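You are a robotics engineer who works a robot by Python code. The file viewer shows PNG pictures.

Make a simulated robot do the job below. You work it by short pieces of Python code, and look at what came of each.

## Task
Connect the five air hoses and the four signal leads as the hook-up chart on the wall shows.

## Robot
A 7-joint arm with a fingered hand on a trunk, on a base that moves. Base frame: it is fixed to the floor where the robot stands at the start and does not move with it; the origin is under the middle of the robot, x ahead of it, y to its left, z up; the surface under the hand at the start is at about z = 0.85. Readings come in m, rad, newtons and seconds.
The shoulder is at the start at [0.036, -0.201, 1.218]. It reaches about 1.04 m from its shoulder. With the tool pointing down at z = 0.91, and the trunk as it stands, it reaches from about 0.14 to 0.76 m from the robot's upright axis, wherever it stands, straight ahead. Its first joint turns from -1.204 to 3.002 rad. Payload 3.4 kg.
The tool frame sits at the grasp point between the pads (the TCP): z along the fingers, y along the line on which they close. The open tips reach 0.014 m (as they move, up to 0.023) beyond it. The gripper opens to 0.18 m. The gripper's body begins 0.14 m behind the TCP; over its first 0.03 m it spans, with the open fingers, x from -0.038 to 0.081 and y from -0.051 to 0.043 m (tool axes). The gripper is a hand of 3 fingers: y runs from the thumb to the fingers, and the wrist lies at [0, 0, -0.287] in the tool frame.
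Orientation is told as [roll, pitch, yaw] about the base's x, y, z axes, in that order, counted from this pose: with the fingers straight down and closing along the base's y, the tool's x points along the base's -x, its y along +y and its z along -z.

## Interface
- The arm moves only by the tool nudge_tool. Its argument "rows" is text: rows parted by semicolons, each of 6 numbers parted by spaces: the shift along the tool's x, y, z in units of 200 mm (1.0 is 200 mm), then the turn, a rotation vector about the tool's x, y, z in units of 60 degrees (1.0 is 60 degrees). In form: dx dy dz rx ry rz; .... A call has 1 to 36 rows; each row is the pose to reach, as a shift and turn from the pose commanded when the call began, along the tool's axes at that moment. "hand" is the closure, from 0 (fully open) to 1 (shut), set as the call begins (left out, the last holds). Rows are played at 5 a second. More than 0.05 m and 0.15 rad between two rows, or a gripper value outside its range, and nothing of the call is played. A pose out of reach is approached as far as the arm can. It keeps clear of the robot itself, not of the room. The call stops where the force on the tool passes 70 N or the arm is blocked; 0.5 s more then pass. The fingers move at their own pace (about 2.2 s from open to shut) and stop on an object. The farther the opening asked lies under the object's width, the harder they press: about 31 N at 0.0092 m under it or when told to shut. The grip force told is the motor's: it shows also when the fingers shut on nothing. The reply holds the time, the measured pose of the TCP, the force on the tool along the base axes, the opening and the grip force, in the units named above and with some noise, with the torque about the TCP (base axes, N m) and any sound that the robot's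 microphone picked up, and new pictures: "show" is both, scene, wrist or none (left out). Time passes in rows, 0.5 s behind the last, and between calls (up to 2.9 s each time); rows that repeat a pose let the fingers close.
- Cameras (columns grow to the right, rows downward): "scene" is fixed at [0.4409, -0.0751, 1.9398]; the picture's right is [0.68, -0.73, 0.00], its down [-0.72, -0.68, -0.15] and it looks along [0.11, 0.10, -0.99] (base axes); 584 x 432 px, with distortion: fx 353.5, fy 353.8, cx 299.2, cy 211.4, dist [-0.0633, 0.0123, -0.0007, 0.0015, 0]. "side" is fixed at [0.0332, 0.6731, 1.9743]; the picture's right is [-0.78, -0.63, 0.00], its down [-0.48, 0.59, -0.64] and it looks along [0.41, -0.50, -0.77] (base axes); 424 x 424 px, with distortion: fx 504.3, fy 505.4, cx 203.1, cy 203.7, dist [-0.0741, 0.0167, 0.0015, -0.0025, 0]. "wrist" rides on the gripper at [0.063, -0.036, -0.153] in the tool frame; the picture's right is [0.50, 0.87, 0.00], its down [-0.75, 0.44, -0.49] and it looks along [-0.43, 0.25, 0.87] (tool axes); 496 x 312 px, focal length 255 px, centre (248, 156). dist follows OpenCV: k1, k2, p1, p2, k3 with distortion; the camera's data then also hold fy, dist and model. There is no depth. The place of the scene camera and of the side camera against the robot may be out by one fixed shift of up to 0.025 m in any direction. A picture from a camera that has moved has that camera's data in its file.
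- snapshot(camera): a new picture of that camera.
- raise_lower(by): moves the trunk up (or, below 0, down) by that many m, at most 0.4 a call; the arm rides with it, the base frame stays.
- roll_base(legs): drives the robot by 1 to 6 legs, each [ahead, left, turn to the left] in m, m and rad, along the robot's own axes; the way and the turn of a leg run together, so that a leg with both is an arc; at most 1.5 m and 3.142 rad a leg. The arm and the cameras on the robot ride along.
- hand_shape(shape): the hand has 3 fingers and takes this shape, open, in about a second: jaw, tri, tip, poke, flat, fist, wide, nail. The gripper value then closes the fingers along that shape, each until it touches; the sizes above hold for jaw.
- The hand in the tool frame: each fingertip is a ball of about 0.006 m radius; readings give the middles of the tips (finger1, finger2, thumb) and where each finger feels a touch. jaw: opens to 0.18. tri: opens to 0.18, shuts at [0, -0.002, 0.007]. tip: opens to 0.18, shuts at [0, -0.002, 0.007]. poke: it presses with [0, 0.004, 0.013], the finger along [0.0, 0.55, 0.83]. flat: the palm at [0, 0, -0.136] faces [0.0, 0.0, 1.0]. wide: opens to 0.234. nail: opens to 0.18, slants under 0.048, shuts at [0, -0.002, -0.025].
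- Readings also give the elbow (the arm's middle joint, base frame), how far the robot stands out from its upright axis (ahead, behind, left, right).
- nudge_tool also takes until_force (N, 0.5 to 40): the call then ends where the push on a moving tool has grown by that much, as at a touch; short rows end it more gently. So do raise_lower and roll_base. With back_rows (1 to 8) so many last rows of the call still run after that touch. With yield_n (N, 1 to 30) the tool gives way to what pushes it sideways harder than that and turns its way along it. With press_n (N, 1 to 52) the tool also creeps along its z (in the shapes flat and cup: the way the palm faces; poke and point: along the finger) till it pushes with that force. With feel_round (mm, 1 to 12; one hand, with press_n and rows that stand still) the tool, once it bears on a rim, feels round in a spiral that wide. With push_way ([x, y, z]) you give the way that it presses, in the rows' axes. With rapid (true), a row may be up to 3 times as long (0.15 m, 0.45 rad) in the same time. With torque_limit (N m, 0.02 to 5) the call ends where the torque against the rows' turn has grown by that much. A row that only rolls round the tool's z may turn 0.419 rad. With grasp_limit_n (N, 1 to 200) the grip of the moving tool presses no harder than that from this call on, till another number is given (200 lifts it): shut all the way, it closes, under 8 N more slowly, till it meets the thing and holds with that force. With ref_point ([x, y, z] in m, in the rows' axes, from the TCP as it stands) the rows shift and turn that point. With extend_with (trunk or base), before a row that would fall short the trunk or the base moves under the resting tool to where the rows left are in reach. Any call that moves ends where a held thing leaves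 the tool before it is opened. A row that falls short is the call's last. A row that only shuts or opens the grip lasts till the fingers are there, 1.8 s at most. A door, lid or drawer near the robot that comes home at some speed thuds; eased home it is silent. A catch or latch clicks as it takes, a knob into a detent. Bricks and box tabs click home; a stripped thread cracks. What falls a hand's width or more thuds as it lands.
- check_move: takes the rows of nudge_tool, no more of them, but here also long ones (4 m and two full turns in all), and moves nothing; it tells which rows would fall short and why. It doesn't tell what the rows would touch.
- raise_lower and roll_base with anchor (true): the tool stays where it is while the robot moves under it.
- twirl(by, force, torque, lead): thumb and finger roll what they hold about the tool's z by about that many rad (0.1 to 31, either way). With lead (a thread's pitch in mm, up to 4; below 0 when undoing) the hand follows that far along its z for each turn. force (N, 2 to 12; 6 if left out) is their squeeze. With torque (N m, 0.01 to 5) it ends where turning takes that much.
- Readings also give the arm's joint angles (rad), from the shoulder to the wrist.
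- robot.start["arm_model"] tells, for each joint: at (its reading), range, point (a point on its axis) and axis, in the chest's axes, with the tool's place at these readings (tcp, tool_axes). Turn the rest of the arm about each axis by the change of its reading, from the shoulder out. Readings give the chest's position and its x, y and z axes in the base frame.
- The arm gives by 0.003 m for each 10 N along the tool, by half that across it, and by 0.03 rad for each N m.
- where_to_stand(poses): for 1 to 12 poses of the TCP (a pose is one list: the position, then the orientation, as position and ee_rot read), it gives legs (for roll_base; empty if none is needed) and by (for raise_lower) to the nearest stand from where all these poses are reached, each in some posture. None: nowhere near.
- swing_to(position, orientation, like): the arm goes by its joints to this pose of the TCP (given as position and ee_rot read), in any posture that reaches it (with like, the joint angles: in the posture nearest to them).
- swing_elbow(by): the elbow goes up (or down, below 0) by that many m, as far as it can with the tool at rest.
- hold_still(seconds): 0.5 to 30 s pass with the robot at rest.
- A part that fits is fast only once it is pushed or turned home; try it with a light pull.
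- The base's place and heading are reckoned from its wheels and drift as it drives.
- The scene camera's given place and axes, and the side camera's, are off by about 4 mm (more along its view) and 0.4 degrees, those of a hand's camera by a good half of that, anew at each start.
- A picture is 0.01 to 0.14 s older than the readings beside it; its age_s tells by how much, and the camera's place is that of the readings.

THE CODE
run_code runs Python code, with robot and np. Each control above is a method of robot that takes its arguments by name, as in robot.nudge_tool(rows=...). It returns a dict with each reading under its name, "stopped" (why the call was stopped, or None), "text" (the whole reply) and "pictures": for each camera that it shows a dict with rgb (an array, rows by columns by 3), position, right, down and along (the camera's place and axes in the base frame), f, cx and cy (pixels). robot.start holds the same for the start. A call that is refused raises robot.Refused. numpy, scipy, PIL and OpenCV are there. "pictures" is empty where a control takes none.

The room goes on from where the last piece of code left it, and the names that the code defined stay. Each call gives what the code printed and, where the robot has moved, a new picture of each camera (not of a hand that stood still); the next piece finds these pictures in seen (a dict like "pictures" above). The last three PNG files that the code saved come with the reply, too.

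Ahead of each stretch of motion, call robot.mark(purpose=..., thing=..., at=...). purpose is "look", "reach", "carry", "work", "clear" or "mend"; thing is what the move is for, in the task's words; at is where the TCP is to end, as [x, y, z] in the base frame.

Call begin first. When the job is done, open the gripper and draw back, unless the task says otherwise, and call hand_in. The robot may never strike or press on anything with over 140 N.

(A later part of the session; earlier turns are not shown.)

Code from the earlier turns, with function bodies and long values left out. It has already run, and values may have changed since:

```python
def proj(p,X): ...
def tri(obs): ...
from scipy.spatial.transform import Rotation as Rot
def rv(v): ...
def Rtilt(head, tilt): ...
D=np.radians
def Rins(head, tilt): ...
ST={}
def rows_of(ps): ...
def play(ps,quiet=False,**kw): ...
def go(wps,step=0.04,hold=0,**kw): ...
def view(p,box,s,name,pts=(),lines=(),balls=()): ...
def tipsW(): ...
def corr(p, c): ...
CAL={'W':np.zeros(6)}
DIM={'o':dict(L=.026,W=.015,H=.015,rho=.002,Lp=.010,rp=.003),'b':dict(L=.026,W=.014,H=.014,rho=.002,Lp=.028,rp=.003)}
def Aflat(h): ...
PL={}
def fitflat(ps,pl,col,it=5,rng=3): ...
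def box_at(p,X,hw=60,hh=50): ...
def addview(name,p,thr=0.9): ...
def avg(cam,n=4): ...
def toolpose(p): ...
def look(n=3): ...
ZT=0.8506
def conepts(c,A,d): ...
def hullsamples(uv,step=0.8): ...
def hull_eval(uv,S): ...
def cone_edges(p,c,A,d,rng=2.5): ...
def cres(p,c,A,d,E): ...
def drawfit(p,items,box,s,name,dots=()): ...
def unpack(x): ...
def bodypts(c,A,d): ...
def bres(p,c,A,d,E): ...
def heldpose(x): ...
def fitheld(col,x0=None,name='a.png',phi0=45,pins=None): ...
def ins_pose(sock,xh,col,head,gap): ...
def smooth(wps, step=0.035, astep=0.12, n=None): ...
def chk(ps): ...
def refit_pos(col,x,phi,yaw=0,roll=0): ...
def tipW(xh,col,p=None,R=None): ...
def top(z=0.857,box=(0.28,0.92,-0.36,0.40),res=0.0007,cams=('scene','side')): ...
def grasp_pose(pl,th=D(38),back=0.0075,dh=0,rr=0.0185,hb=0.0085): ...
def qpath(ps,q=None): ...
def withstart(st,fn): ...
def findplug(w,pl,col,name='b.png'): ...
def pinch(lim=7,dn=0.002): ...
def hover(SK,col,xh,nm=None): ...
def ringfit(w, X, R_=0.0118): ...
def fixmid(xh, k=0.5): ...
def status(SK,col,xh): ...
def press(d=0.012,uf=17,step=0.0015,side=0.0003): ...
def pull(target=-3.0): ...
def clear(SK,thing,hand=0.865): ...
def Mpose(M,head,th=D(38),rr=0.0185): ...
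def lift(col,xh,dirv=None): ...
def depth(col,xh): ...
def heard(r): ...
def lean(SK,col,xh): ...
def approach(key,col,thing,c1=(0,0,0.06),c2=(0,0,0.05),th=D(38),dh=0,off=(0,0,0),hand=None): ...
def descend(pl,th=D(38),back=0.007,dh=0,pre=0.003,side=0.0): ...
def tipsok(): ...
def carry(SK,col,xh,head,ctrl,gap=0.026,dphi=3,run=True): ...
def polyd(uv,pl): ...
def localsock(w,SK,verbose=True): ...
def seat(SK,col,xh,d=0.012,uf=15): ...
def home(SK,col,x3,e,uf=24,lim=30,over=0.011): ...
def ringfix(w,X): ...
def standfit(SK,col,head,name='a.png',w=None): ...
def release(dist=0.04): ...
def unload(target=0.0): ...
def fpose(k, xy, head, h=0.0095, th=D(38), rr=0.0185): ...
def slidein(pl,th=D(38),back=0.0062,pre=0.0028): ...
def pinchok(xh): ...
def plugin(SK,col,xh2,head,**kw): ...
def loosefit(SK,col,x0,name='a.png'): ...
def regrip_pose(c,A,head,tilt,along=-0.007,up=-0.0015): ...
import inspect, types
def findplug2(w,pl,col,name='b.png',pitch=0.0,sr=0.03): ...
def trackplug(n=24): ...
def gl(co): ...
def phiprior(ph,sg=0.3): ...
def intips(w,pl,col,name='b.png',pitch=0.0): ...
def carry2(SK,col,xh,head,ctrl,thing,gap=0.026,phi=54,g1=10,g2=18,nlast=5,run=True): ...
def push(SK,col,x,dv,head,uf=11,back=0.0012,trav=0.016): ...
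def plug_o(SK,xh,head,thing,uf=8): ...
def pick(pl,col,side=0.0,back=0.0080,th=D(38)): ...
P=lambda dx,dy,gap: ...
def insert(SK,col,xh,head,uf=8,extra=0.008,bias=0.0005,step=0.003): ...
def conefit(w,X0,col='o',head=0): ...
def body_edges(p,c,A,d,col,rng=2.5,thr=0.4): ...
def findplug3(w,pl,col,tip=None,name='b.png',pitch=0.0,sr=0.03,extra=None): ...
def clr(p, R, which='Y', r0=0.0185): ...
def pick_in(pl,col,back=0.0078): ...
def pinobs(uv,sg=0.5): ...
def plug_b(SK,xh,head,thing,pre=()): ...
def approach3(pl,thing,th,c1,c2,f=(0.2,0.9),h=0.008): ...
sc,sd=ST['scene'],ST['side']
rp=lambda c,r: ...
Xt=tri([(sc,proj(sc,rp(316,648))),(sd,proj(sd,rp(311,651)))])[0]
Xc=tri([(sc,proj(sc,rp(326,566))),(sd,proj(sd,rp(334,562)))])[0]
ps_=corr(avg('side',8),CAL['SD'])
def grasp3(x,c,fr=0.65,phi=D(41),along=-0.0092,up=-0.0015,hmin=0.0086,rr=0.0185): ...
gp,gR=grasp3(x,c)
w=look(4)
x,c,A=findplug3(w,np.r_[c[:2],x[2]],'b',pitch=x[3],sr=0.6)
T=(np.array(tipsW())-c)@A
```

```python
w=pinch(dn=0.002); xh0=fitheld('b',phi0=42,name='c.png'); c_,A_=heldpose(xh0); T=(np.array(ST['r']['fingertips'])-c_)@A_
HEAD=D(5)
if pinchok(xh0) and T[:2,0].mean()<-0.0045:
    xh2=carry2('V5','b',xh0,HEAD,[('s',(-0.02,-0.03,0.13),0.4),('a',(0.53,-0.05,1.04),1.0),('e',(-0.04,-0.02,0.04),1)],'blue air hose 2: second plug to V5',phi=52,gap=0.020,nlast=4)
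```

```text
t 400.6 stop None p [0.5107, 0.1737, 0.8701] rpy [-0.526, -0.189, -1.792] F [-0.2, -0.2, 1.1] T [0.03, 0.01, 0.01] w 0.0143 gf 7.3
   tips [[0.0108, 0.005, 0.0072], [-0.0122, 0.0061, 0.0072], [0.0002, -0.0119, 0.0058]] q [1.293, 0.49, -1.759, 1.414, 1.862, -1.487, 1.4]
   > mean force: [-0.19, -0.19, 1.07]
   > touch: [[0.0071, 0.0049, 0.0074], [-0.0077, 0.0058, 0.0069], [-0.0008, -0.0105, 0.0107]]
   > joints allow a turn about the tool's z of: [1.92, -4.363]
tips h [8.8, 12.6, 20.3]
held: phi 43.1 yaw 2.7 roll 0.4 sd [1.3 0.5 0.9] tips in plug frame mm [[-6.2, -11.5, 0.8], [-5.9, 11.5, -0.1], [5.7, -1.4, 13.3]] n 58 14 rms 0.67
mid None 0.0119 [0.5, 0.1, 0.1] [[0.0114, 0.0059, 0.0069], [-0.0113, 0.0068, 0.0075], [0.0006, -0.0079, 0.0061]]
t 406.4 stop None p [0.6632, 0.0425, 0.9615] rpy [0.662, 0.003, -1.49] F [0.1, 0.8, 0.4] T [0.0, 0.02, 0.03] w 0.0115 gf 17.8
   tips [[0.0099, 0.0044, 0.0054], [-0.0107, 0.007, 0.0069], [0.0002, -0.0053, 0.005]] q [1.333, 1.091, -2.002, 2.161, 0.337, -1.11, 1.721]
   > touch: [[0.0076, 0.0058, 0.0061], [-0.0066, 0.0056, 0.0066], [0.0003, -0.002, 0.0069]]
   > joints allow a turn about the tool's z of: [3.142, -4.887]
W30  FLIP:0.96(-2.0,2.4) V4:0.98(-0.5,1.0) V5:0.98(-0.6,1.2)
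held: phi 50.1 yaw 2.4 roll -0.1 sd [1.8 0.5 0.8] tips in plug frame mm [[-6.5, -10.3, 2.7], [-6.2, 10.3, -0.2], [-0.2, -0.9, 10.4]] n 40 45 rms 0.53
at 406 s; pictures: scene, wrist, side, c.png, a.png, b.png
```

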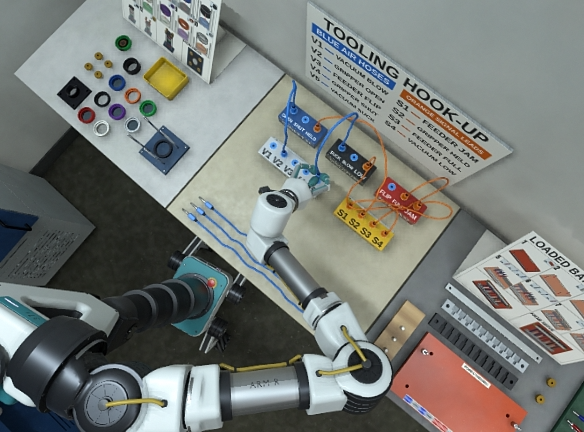

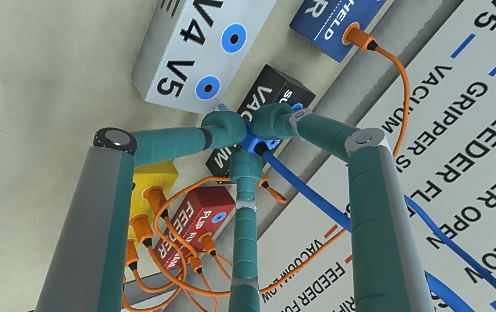

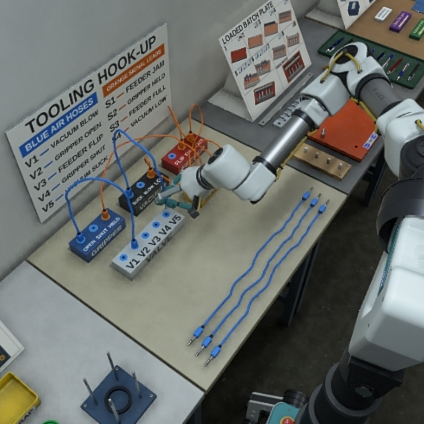

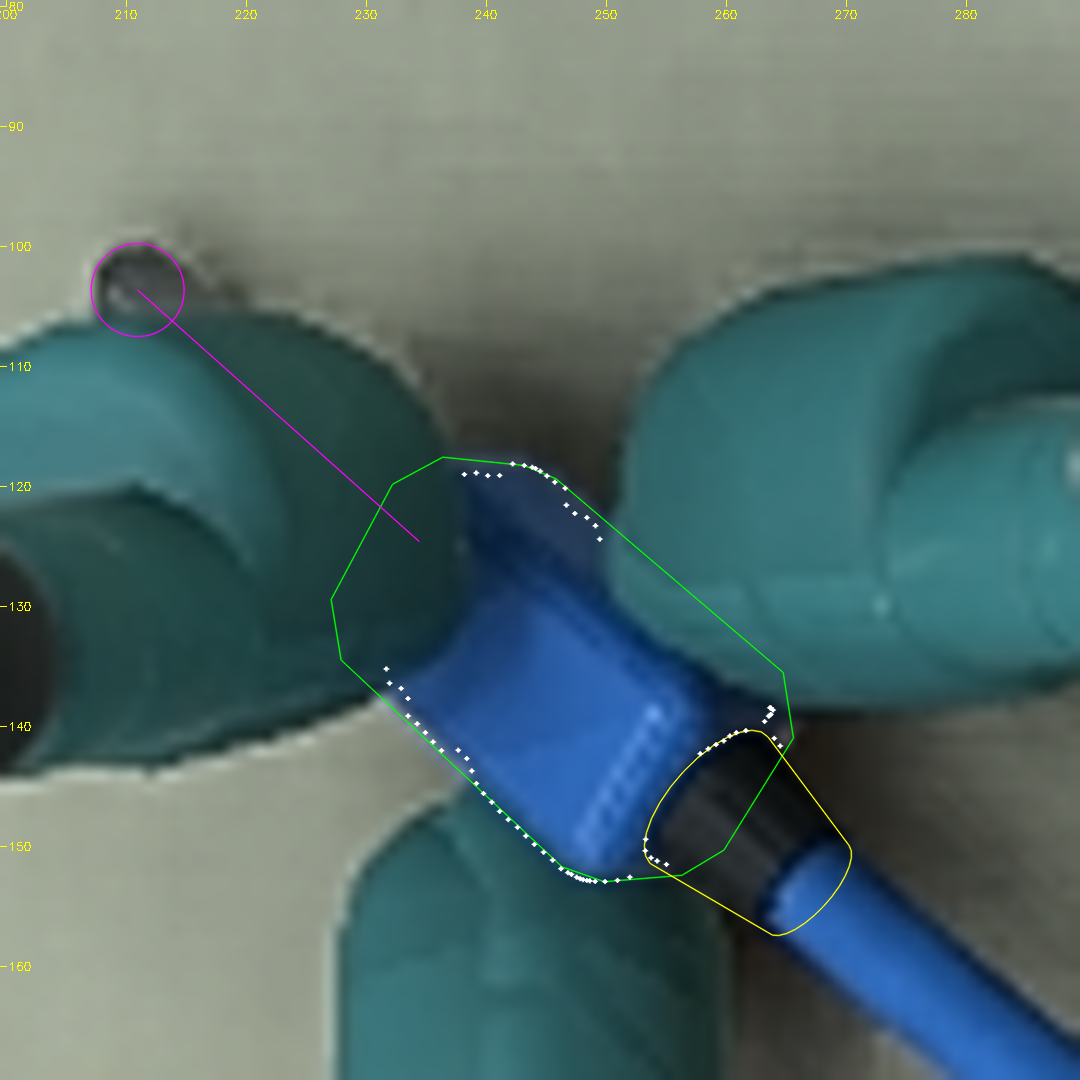

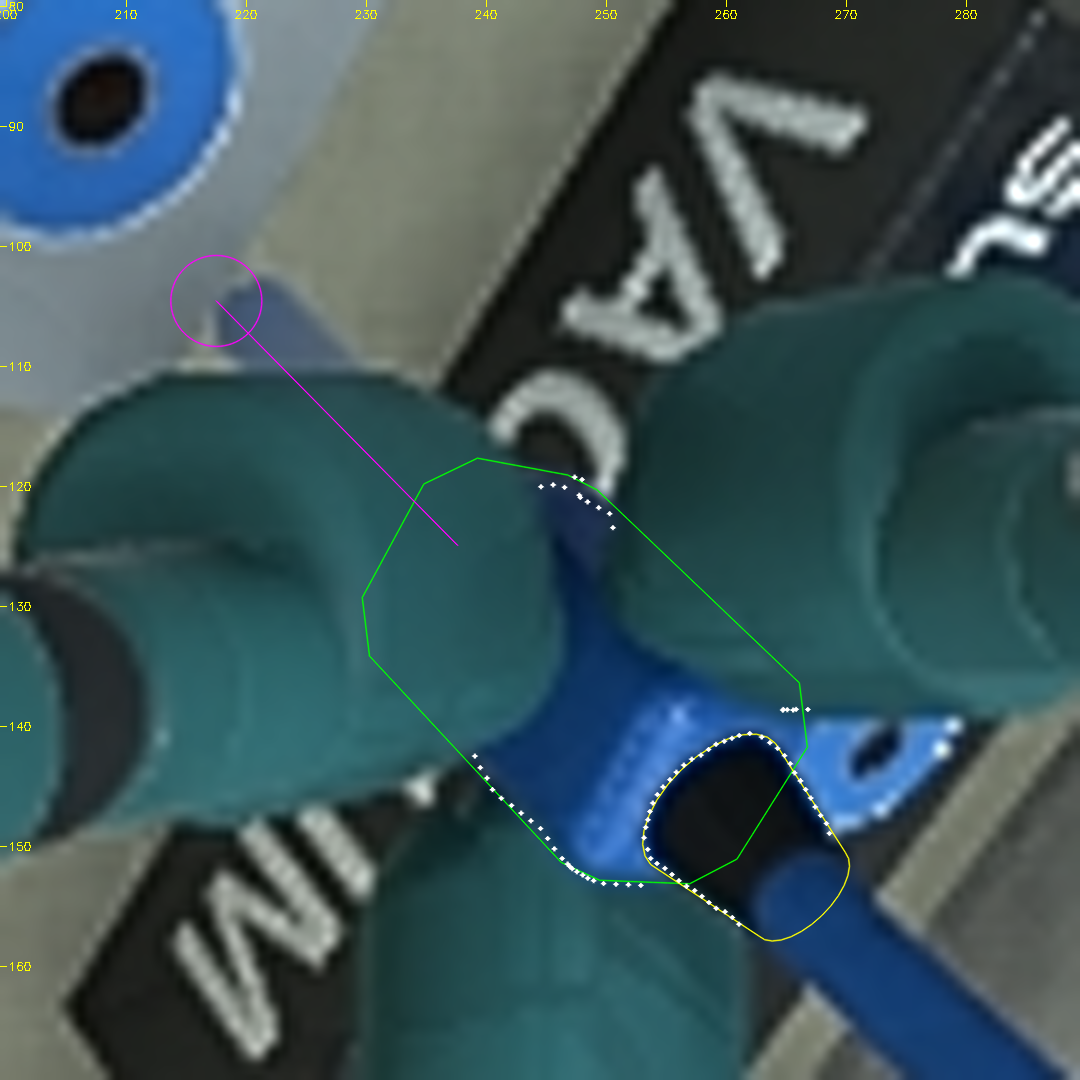

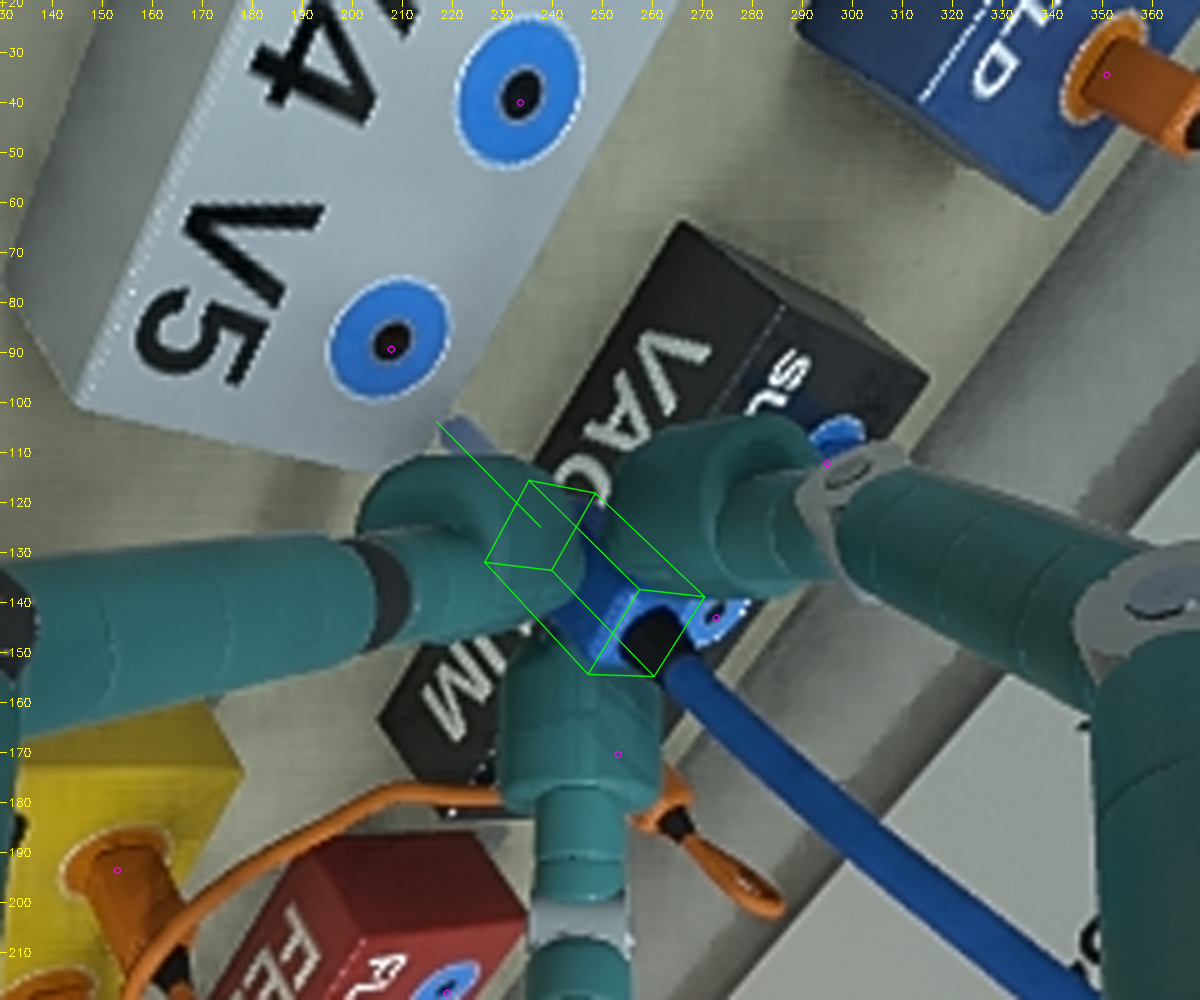

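```python
w=look(3); xx=fitheld('b',xh2,pins=pinobs(np.array([221.3,106.5]),0.12),name='c.png')
ok,x,dv=plug_b('V5',fixmid(xx),HEAD,'blue air hose 2'); print(ok)
if ok: top()
```

```text
held: phi 54.5 yaw 3.2 roll -0.4 sd [0.2 0.1 0.9] tips in plug frame mm [[-6.5, -10.3, 3.0], [-5.6, 10.3, 0.2], [-0.6, -1.0, 11.2]] n 37 44 rms 0.69
tip-S at hover [ 2.3 -1.9 20.9]
t 408.5 stop None p [0.6628, 0.0427, 0.9306] rpy [0.624, 0.055, -1.485] F [-0.7, 0.5, 1.8] T [0.02, 0.0, -0.02] w 0.011 gf 17.4
   tips [[0.0099, 0.0048, 0.0074], [-0.0095, 0.0066, 0.005], [0.0002, -0.0053, 0.005]] q [1.281, 1.093, -1.991, 2.096, 0.337, -1.002, 1.728]
   > touch: [[0.0068, 0.0049, 0.0059], [-0.0066, 0.0059, 0.0061], [0.0002, -0.0029, 0.0078]]
   > joints allow a turn about the tool's z of: [3.142, -5.061]
held: phi 50.3 yaw 2.8 roll 0.2 sd [1.5 0.6 0.9] tips in plug frame mm [[-4.4, -9.8, -0.2], [-6.4, 9.7, -0.2], [0.7, -0.3, 9.0]] n 50 41 rms 0.61
rear-S [-0.9  0.9 45.5] axis [-0.068 -0.002 -0.998] tip-S [ -4.7   0.7 -10.3]
t 410.7 stop None p [0.6623, 0.0434, 0.9082] rpy [0.631, 0.054, -1.483] F [-2.3, 0.4, 12.4] T [0.0, -0.1, -0.03] w 0.011 gf 17.9
   tips [[0.01, 0.007, 0.007], [-0.0098, 0.0072, 0.0064], [-0.0001, -0.0046, 0.0052]] q [1.237, 1.07, -2.005, 2.042, 0.274, -0.963, 1.772]
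   > touch: [[0.0072, 0.0066, 0.0062], [-0.0072, 0.0083, 0.0062], [-0.0002, -0.0008, 0.0074]]
   > joints allow a turn about the tool's z of: [3.142, -5.061]
   > heard: snap
  ring V3 [-1.4  1.2  0.1] 11.42 36
held: phi 52.0 yaw 3.1 roll -0.7 sd [1.3 0.8 1.2] tips in plug frame mm [[-4.5, -9.9, 0.3], [-4.0, 9.9, 0.8], [1.8, -0.2, 10.7]] n 45 41 rms 0.79
rear-S [ 1.4  0.3 25.5] axis [-0.029 -0.004 -1.   ] tip-S [ -0.2   0.1 -30.4]
release None [0.6, 0.0, -0.4] 0.0245 []
  own ring shift [0.7 0.  0. ] 17
V5 gap mm 1.1 [ 4.8 -0.5  0.1]
True
at 412 s; pictures: scene, wrist, side, a.png, t1.png, t2.png
```

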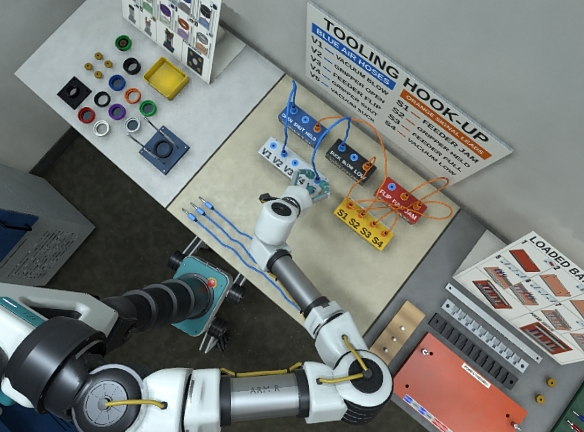

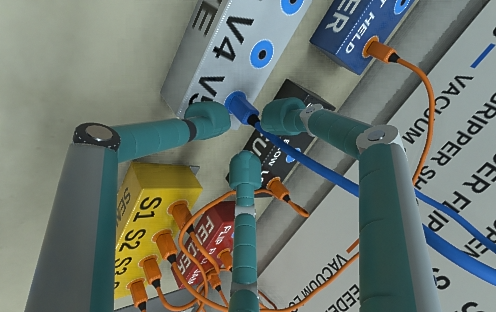

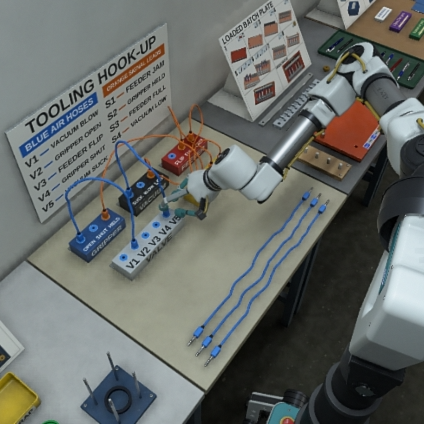

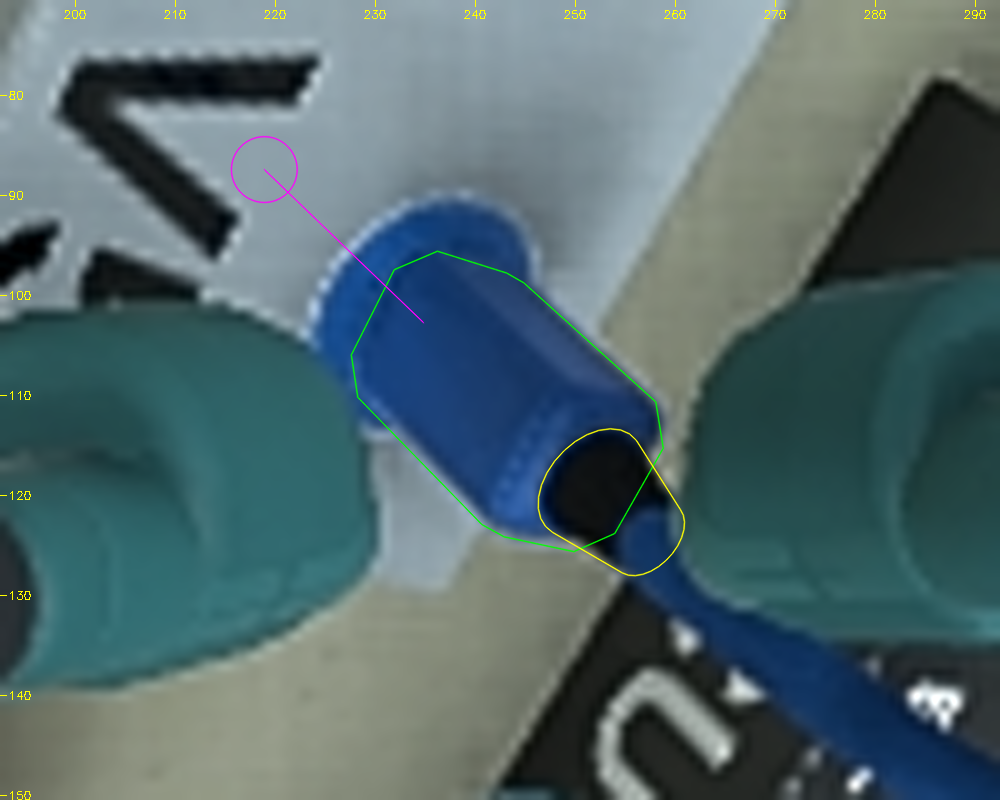

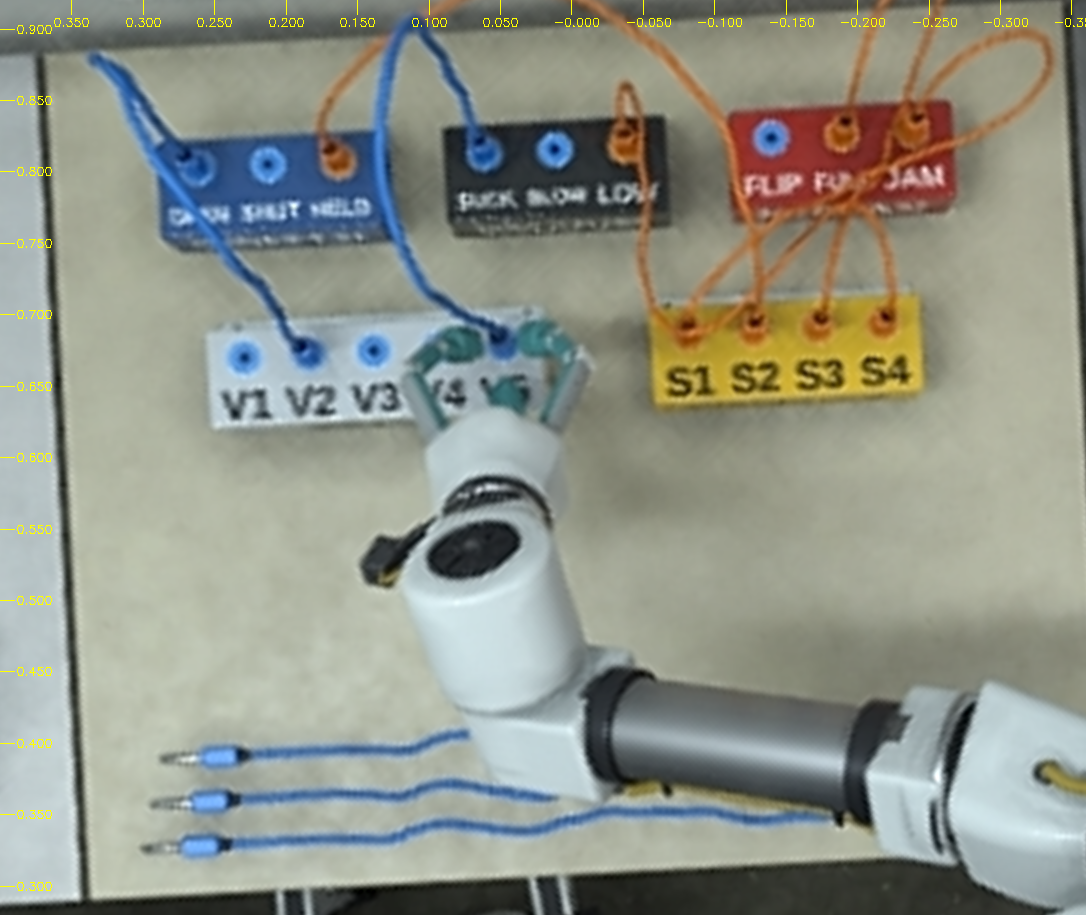

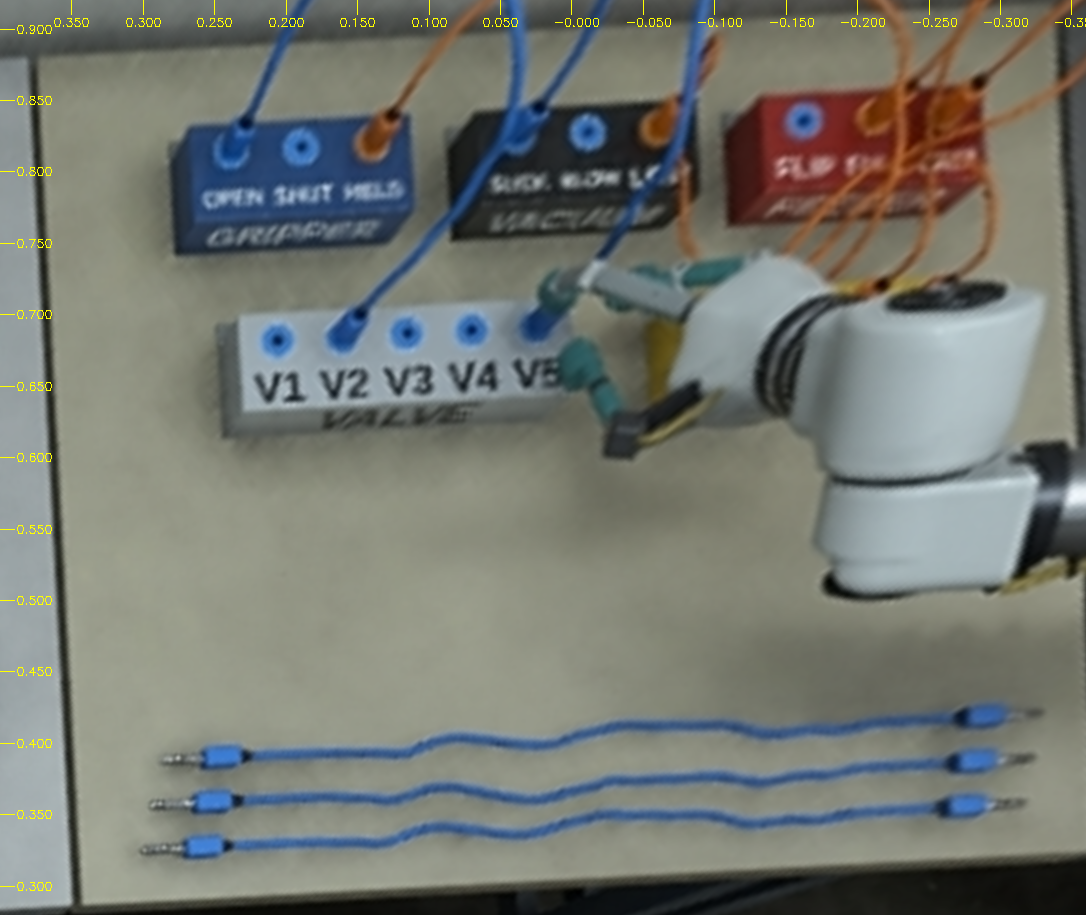

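```python
print(fitflat([ST['scene'],ST['side']],PL['b3L'],'b'),PL['b3L'])
w=approach('b3L','b','blue air hose 3: left plug',c1=(-0.09,0.02,0.03),c2=(0,0,0.06))
```

```text
fit [0.3904 0.2445 1.6372] deg 93.8 n 34 rms 0.21
[0.39037061 0.24454285 1.63723252] [0.38981068 0.24820652 1.62875916]
t 416.9 stop None p [0.3887, 0.2233, 0.8987] rpy [-0.67, 0.002, -3.085] F [-0.2, -0.7, 0.4] T [0.02, -0.03, 0.0] w 0.0245 gf 0.1
   tips [[0.016, 0.0099, 0.0066], [-0.0157, 0.0089, 0.0072], [-0.0005, -0.0175, 0.0061]] q [0.571, 1.047, -1.347, 2.344, 0.834, -0.777, 3.025]
   > joints allow a turn about the tool's z of: [0.0, -6.283]
blob [0.3892 0.2521 0.8576]
plug [0.3905 0.2471 1.6446] deg 94.2 n 106 rms 0.29
at 417 s; pictures: scene, wrist, side, b.png
```

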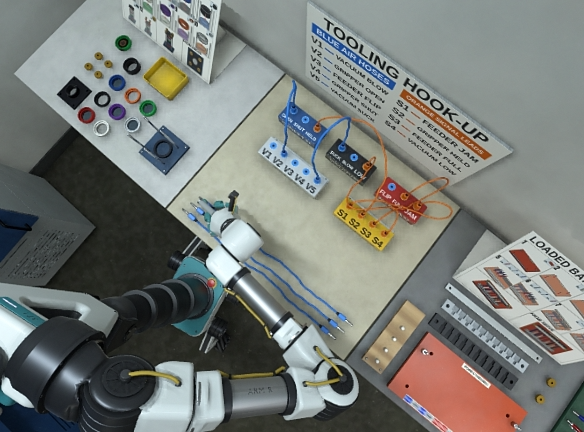

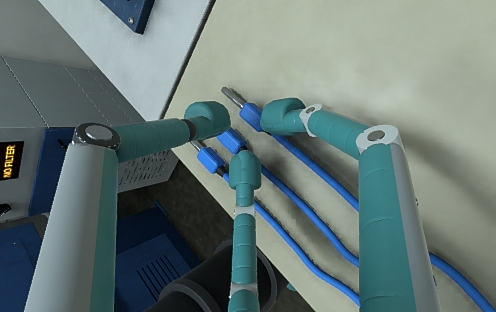

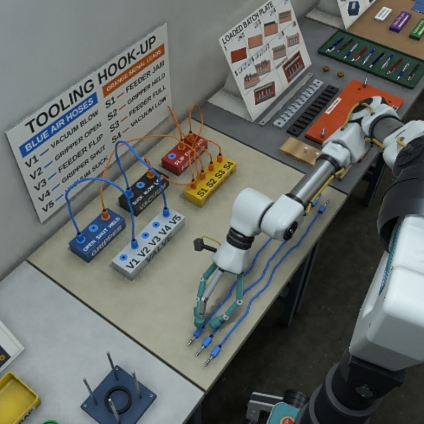

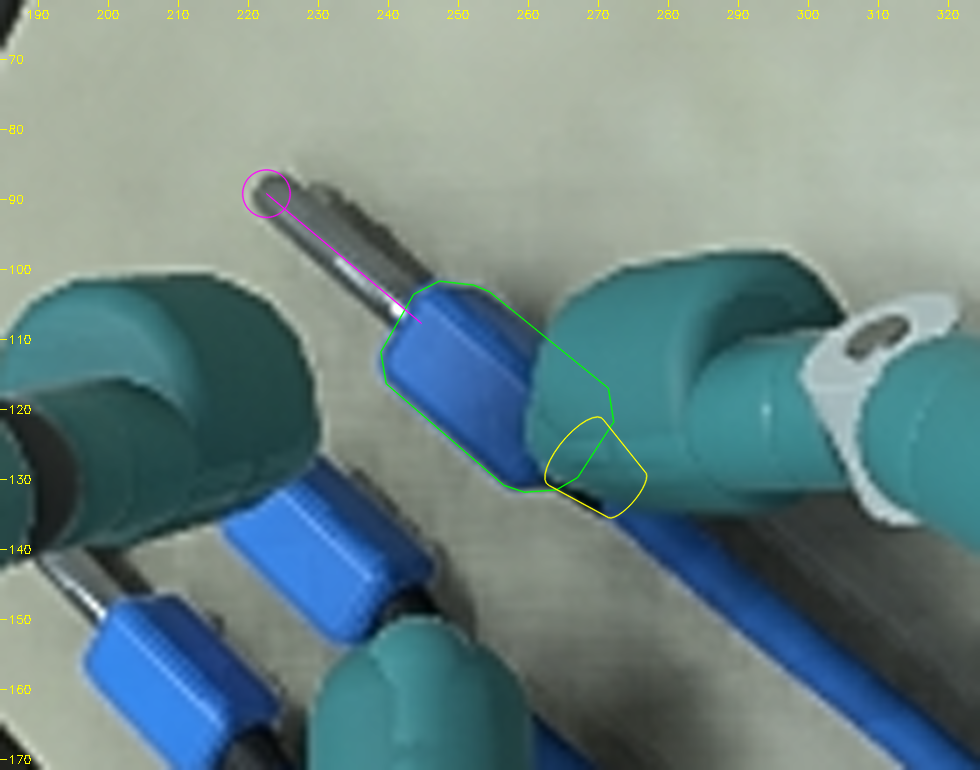

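```python
src=inspect.getsource(carry2).replace("Ra@rv(v*f))","(Ra@rv(v*f) if np.isscalar(f) else f))"); exec(src)
xh0=pick(PL['b3L'],'b',side=-0.0025)
HEAD=D(47)
ctrl=[('s',(0.02,0.02,0.17),0.15),('a',(0.48,0.14,1.10),Rins(D(-15),D(25))),('a',(0.64,0.11,1.04),Rins(D(5),D(38))),('a',(0.76,0.14,1.01),Rins(D(35),D(38)))]
if xh0 is not None:
    carry2('SHUT','b',xh0,HEAD,ctrl,'',phi=52,gap=0.018,run=False)
```

```text
t 418.9 stop None p [0.3923, 0.2396, 0.8682] rpy [-0.664, -0.002, -3.069] F [-0.7, -0.7, 2.2] T [-0.03, 0.02, -0.01] w 0.0245 gf 0.1
   tips [[0.0158, 0.009, 0.0072], [-0.0156, 0.0075, 0.0067], [-0.0005, -0.0175, 0.0061]] q [0.459, 0.949, -1.243, 2.253, 0.843, -0.824, 2.932]
   > touch: [[0.0143, 0.0122, 0.0137], [-0.0139, 0.012, 0.0152], -]
   > joints allow a turn about the tool's z of: [1.047, -6.283]
TCP err [-0.2 -0.3 -0.9] tips h [7.6, 8.9, 24.8]
plug [0.3908 0.2473 0.8583] deg [94.1  4.2 -0. ] n 112 rms 0.17
tips in plug frame [[-10.5, -17.6, -0.9], [-9.8, 13.8, 0.5], [8.3, -1.3, 17.7]]
t 420.1 stop None p [0.3948, 0.2393, 0.867] rpy [-0.668, -0.001, -3.069] F [0.0, -0.4, 2.5] T [0.05, 0.02, -0.04] w 0.0167 gf 6.8
   tips [[0.0112, 0.005, 0.0054], [-0.0112, 0.0049, 0.006], [0.0002, -0.0115, 0.0053]] q [0.457, 0.948, -1.243, 2.246, 0.845, -0.817, 2.927]
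   > mean force: [0.0, -0.5, 3.5]
   > touch: [[0.0079, 0.0049, 0.0059], [-0.0071, 0.0053, 0.0057], [0.0003, -0.0103, 0.0103]]
   > joints allow a turn about the tool's z of: [1.047, -6.283]
tips h [10.1, 9.8, 20.4]
held: phi 41.1 yaw 0.1 roll -0.0 sd [1.  0.4 0.8] tips in plug frame mm [[-9.5, -11.2, 2.2], [-9.0, 11.2, 1.8], [2.9, -0.2, 13.1]] n 47 18 rms 0.56
every row is in reach
fingertips at the last pose, as now bent (base frame): [[0.784, 0.211, 0.958], [0.8, 0.196, 0.958], [0.783, 0.194, 0.949]]
[[0.397 0.24  0.915]
 [0.404 0.24  0.944]
 [0.411 0.236 0.966]
 [0.42  0.23  0.984]
 [0.429 0.223 0.998]
 [0.44  0.216 1.01 ]
 [0.451 0.208 1.021]
 [0.464 0.2   1.029]
 [0.478 0.192 1.036]
 [0.493 0.184 1.041]
 [0.509 0.176 1.045]
 [0.528 0.168 1.047]
 [0.548 0.161 1.048]
 [0.569 0.154 1.047]
 [0.593 0.149 1.044]
 [0.618 0.145 1.04 ]
 [0.646 0.143 1.034]
 [0.674 0.143 1.026]
 [0.703 0.147 1.016]
 [0.731 0.154 1.004]
 [0.757 0.166 0.99 ]
 [0.78  0.184 0.973]
 [0.788 0.196 0.962]]
at 420 s; pictures: scene, wrist, side, b.png, a.png
```

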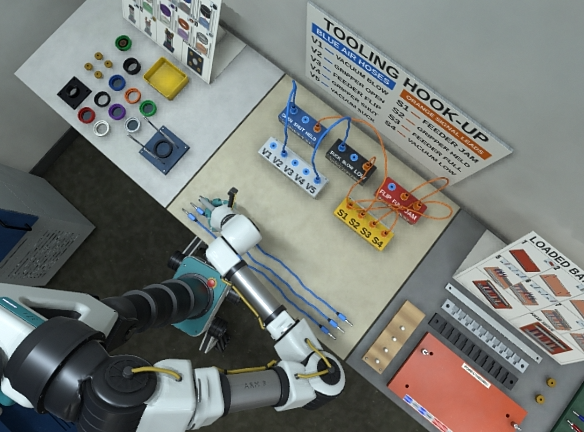

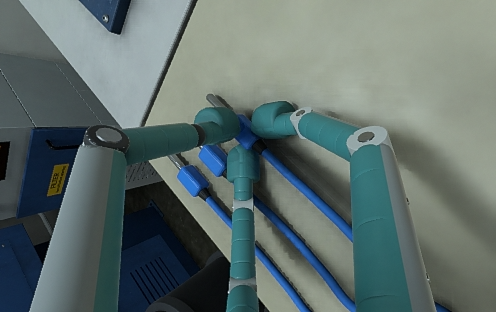

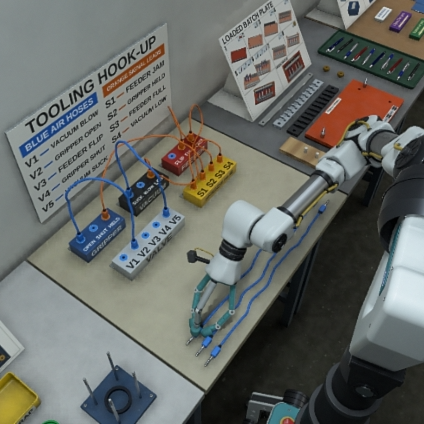

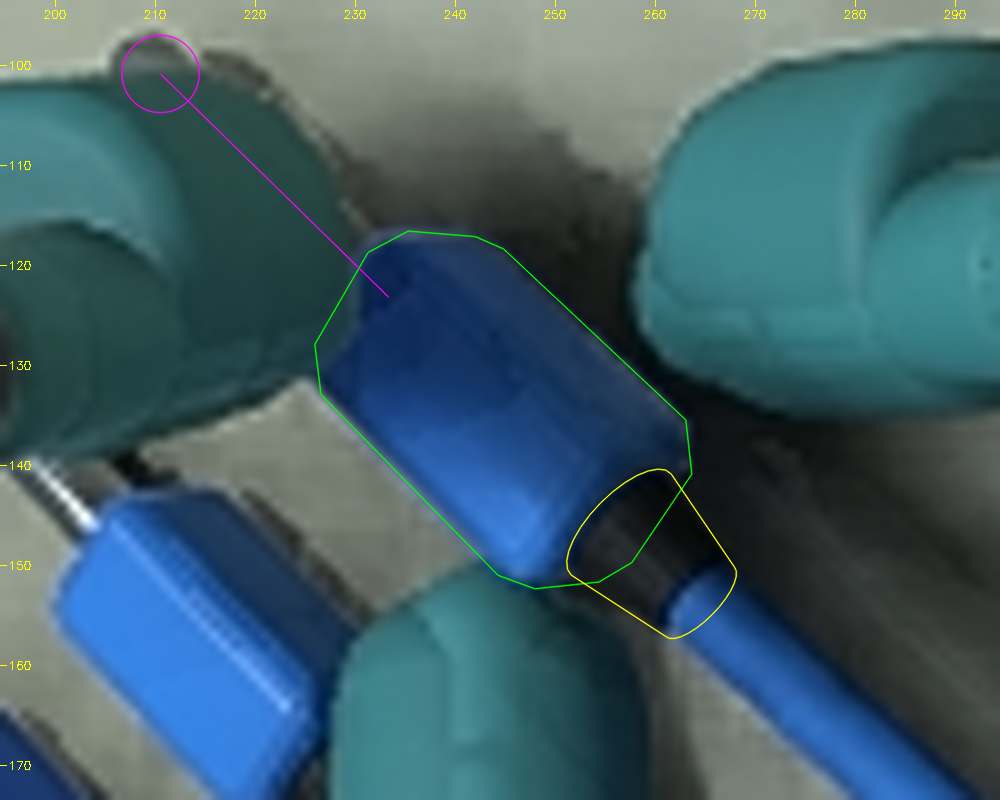

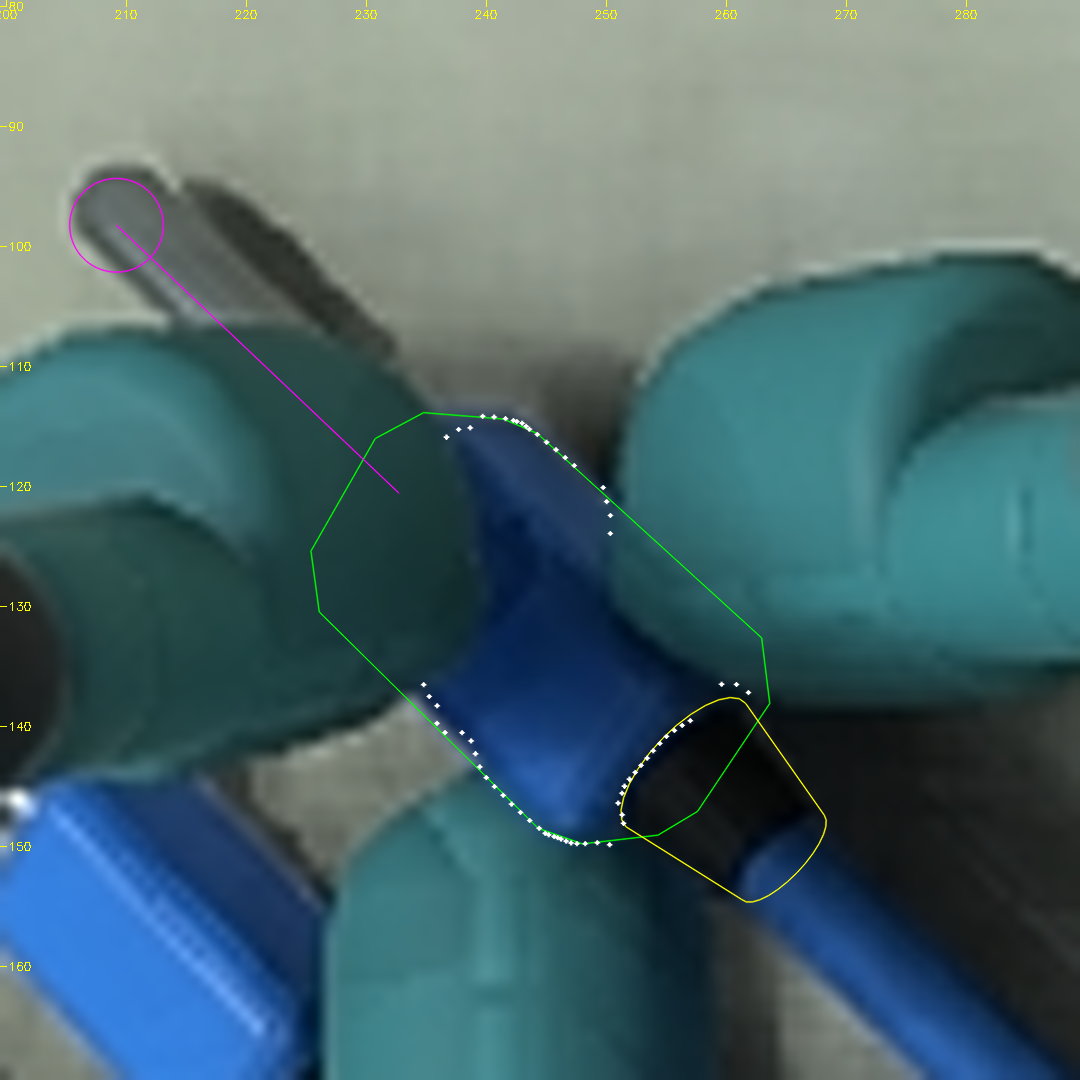

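```python
xh2=carry2('SHUT','b',xh0,HEAD,ctrl,'blue air hose 3: left plug to GRIPPER SHUT',phi=52,gap=0.018,nlast=3)
```

```text
mid None 0.0129 [-0.7, 0.3, -0.3] [[0.0105, 0.0038, 0.0056], [-0.0109, 0.002, 0.0054], [0.0003, -0.0046, 0.0037]]
t 427.7 stop None p [0.7848, 0.1975, 0.9596] rpy [0.662, -0.001, -0.746] F [-4.3, -1.7, 0.7] T [0.0, -0.01, 0.05] w 0.0114 gf 18.3
   tips [[0.0106, 0.0021, 0.0048], [-0.0095, 0.0, 0.0058], [-0.0003, -0.0027, 0.0018]] q [1.22, 0.798, -1.623, 1.623, 0.997, -0.668, 0.476]
   > touch: [[0.0076, 0.0021, 0.0065], [-0.0069, 0.0006, 0.006], [-0.0006, -0.0002, 0.0055]]
   > joints allow a turn about the tool's z of: [3.84, -4.363]
W31  SHUT:0.93(-0.6,1.3)
held: phi 49.8 yaw -5.4 roll 0.6 sd [1.8 0.4 1.1] tips in plug frame mm [[-7.7, -10.1, 4.0], [-7.5, 10.1, 4.7], [-7.9, 0.9, 9.5]] n 44 48 rms 1.15
at 428 s; pictures: scene, wrist, side, a.png, b.png
```

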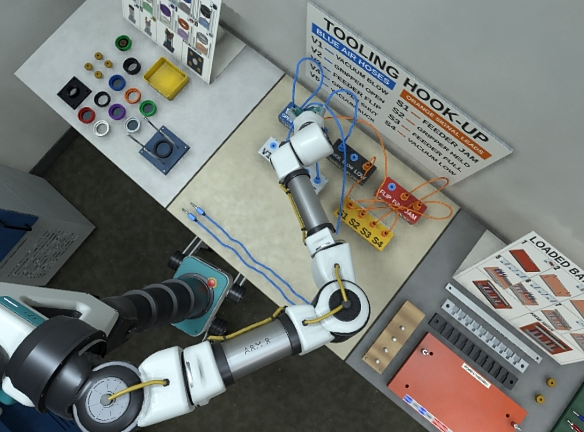

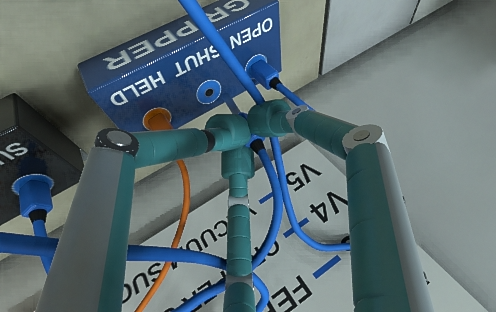

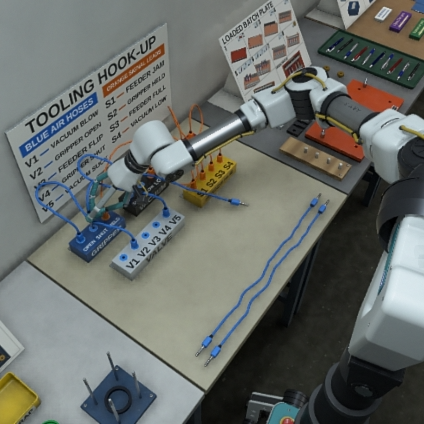

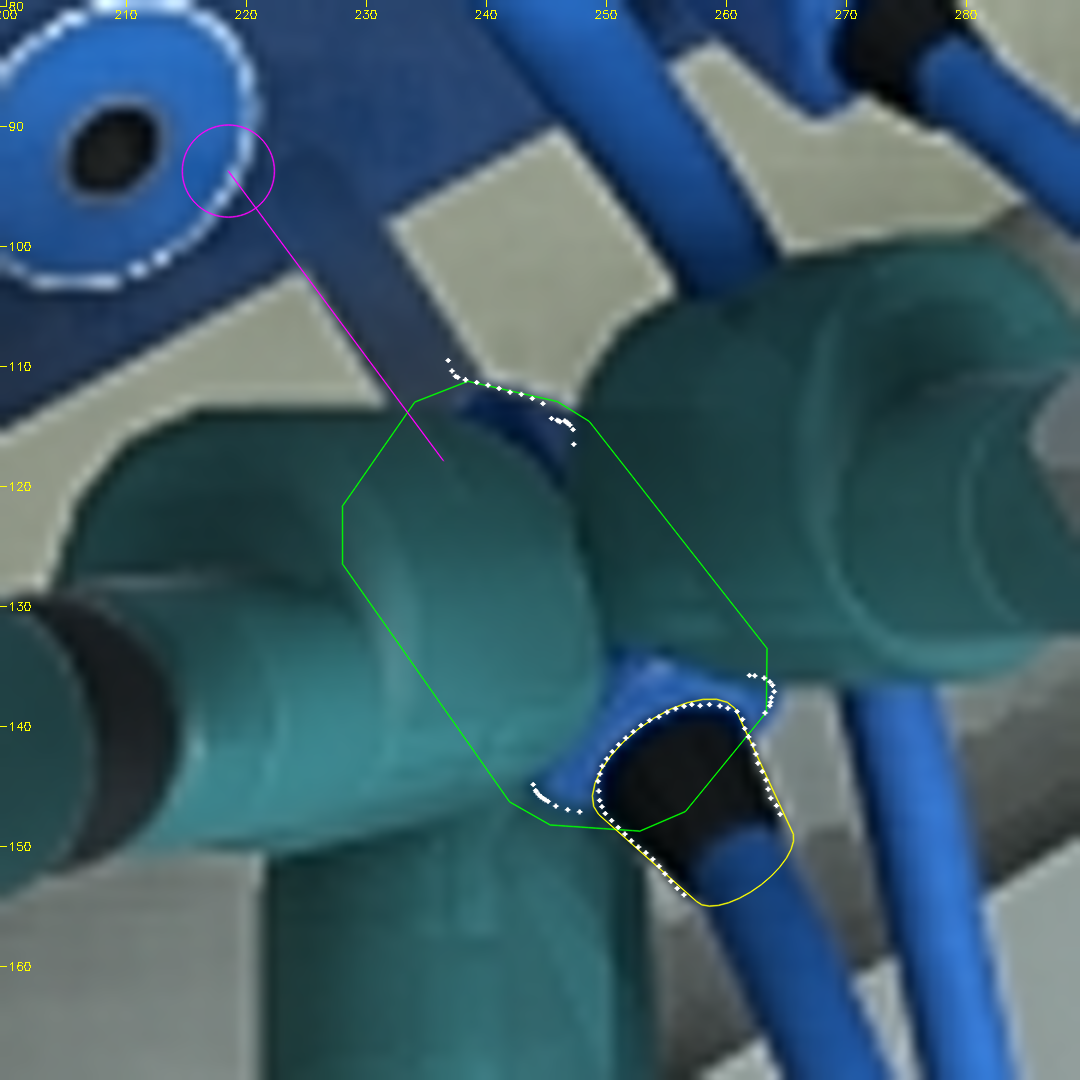

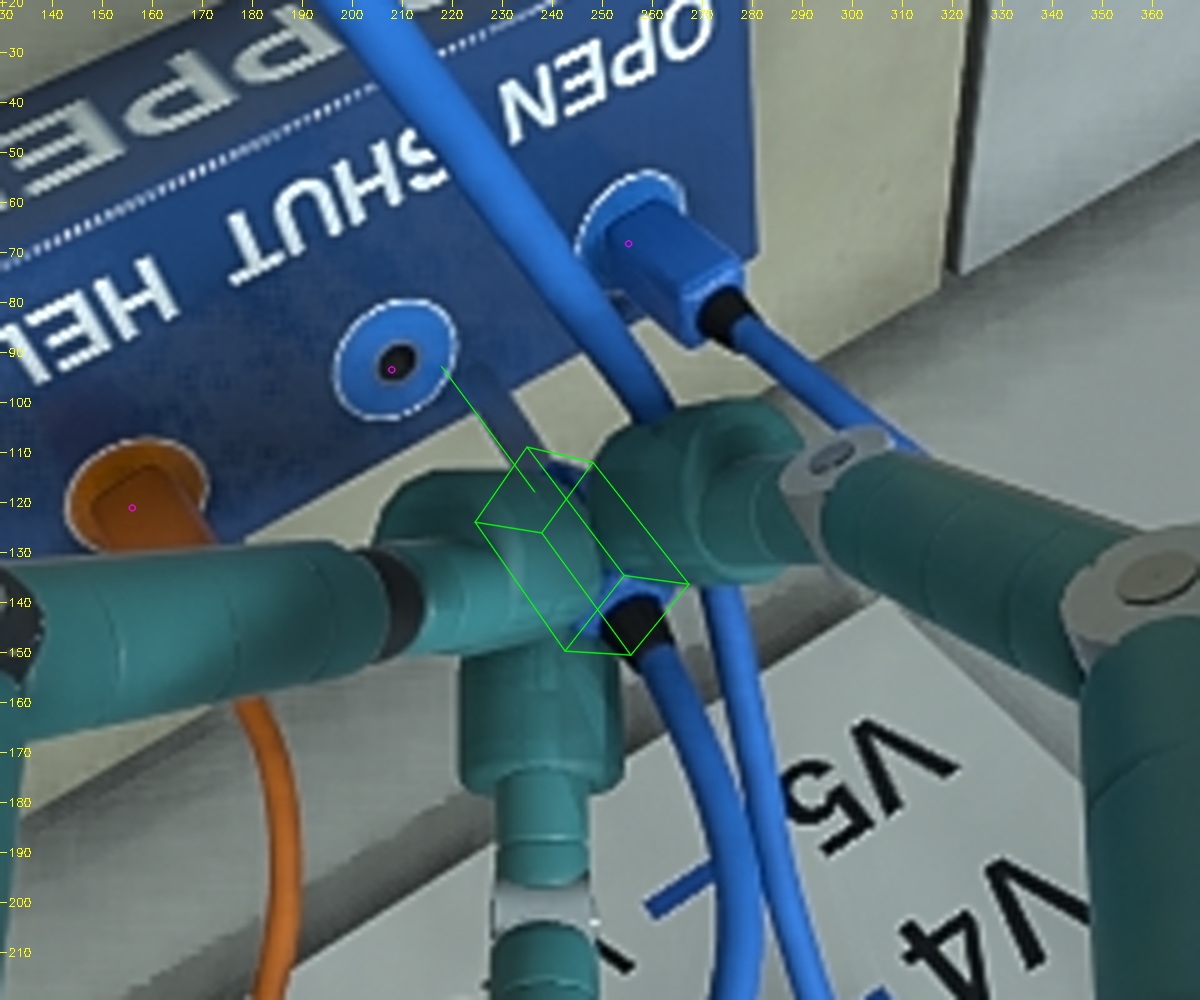

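```python
w=look(3); x0=xh2.copy(); x0[3]=D(56); x0[4]=D(-6)
view(dict(w,rgb=np.clip((w['rgb'].astype(float)-20)*2.5,0,255).astype(np.uint8)),(205,80,255,125),16,'w.png')
xx=fitheld('b',x0,pins=pinobs(np.array([226.0,96.0]),0.12),name='c.png'); xh=fixmid(xx)
S=localsock(w,'SHUT'); print('tip-S',((tipW(xh,'b')-S)*1e3).round(1))
robot.mark(purpose='work',thing='blue air hose 3: push plug into GRIPPER SHUT',at=ins_pose(S,xh,'b',HEAD,-0.030)[0].tolist())
r=go([ins_pose(S,xh,'b',HEAD,0.004)+(0.007,)],hold=1)
w=look(4); c,A=heldpose(xh); drawfit(w,[(ST['p']+ST['R']@c,ST['R']@A,DIM['b'])],(195,70,275,160),11,'a.png'); S2_=localsock(w,'SHUT'); print('tip-S',((tipW(xh,'b')-S2_)*1e3).round(1))
```

```text
held: phi 58.5 yaw -1.7 roll -0.3 sd [0.3 0.3 0.9] tips in plug frame mm [[-16.5, -10.1, 9.4], [-15.1, 10.1, 10.8], [-16.9, 0.8, 15.1]] n 25 3 rms 1.74
  ring OPEN [-1.2 -0.1 -0.5] 11.03 49
  ring SHUT [-0.1  0.6 -1.6] 11.01 72
  ring HELD [-0.8  0.5 -0.6] 11.08 57
tip-S [ 4.9 11.5  8.8]
t 431.3 stop stopped in row 2: the held thing left the tool; the commanded pose is now the measured one p [0.785, 0.199, 0.9602] rpy [0.651, -0.005, -0.75] F [0.4, 0.5, 0.8] T [-0.06, 0.02, -0.04] w 0.0 gf 17.9
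   tips [[-0.0126, -0.0088, 0.0005], [0.0188, -0.0204, -0.0046], [0.0003, 0.0252, -0.0054]] q [1.222, 0.794, -1.62, 1.623, 0.991, -0.684, 0.483]
   > joints allow a turn about the tool's z of: [3.84, -4.363]
   > stopped in row 2: the held thing left the tool; the commanded pose is now the measured one
  ring OPEN [ 0.   1.1 -0.5] 11.06 52
  ring SHUT [ 0.8  1.5 -1.3] 11.04 72
  ring HELD [ 0.3  1.4 -0.6] 11.07 55
tip-S [ 4.6 10.7  9.3]
at 432 s; pictures: scene, wrist, side, w.png, c.png, a.png
```

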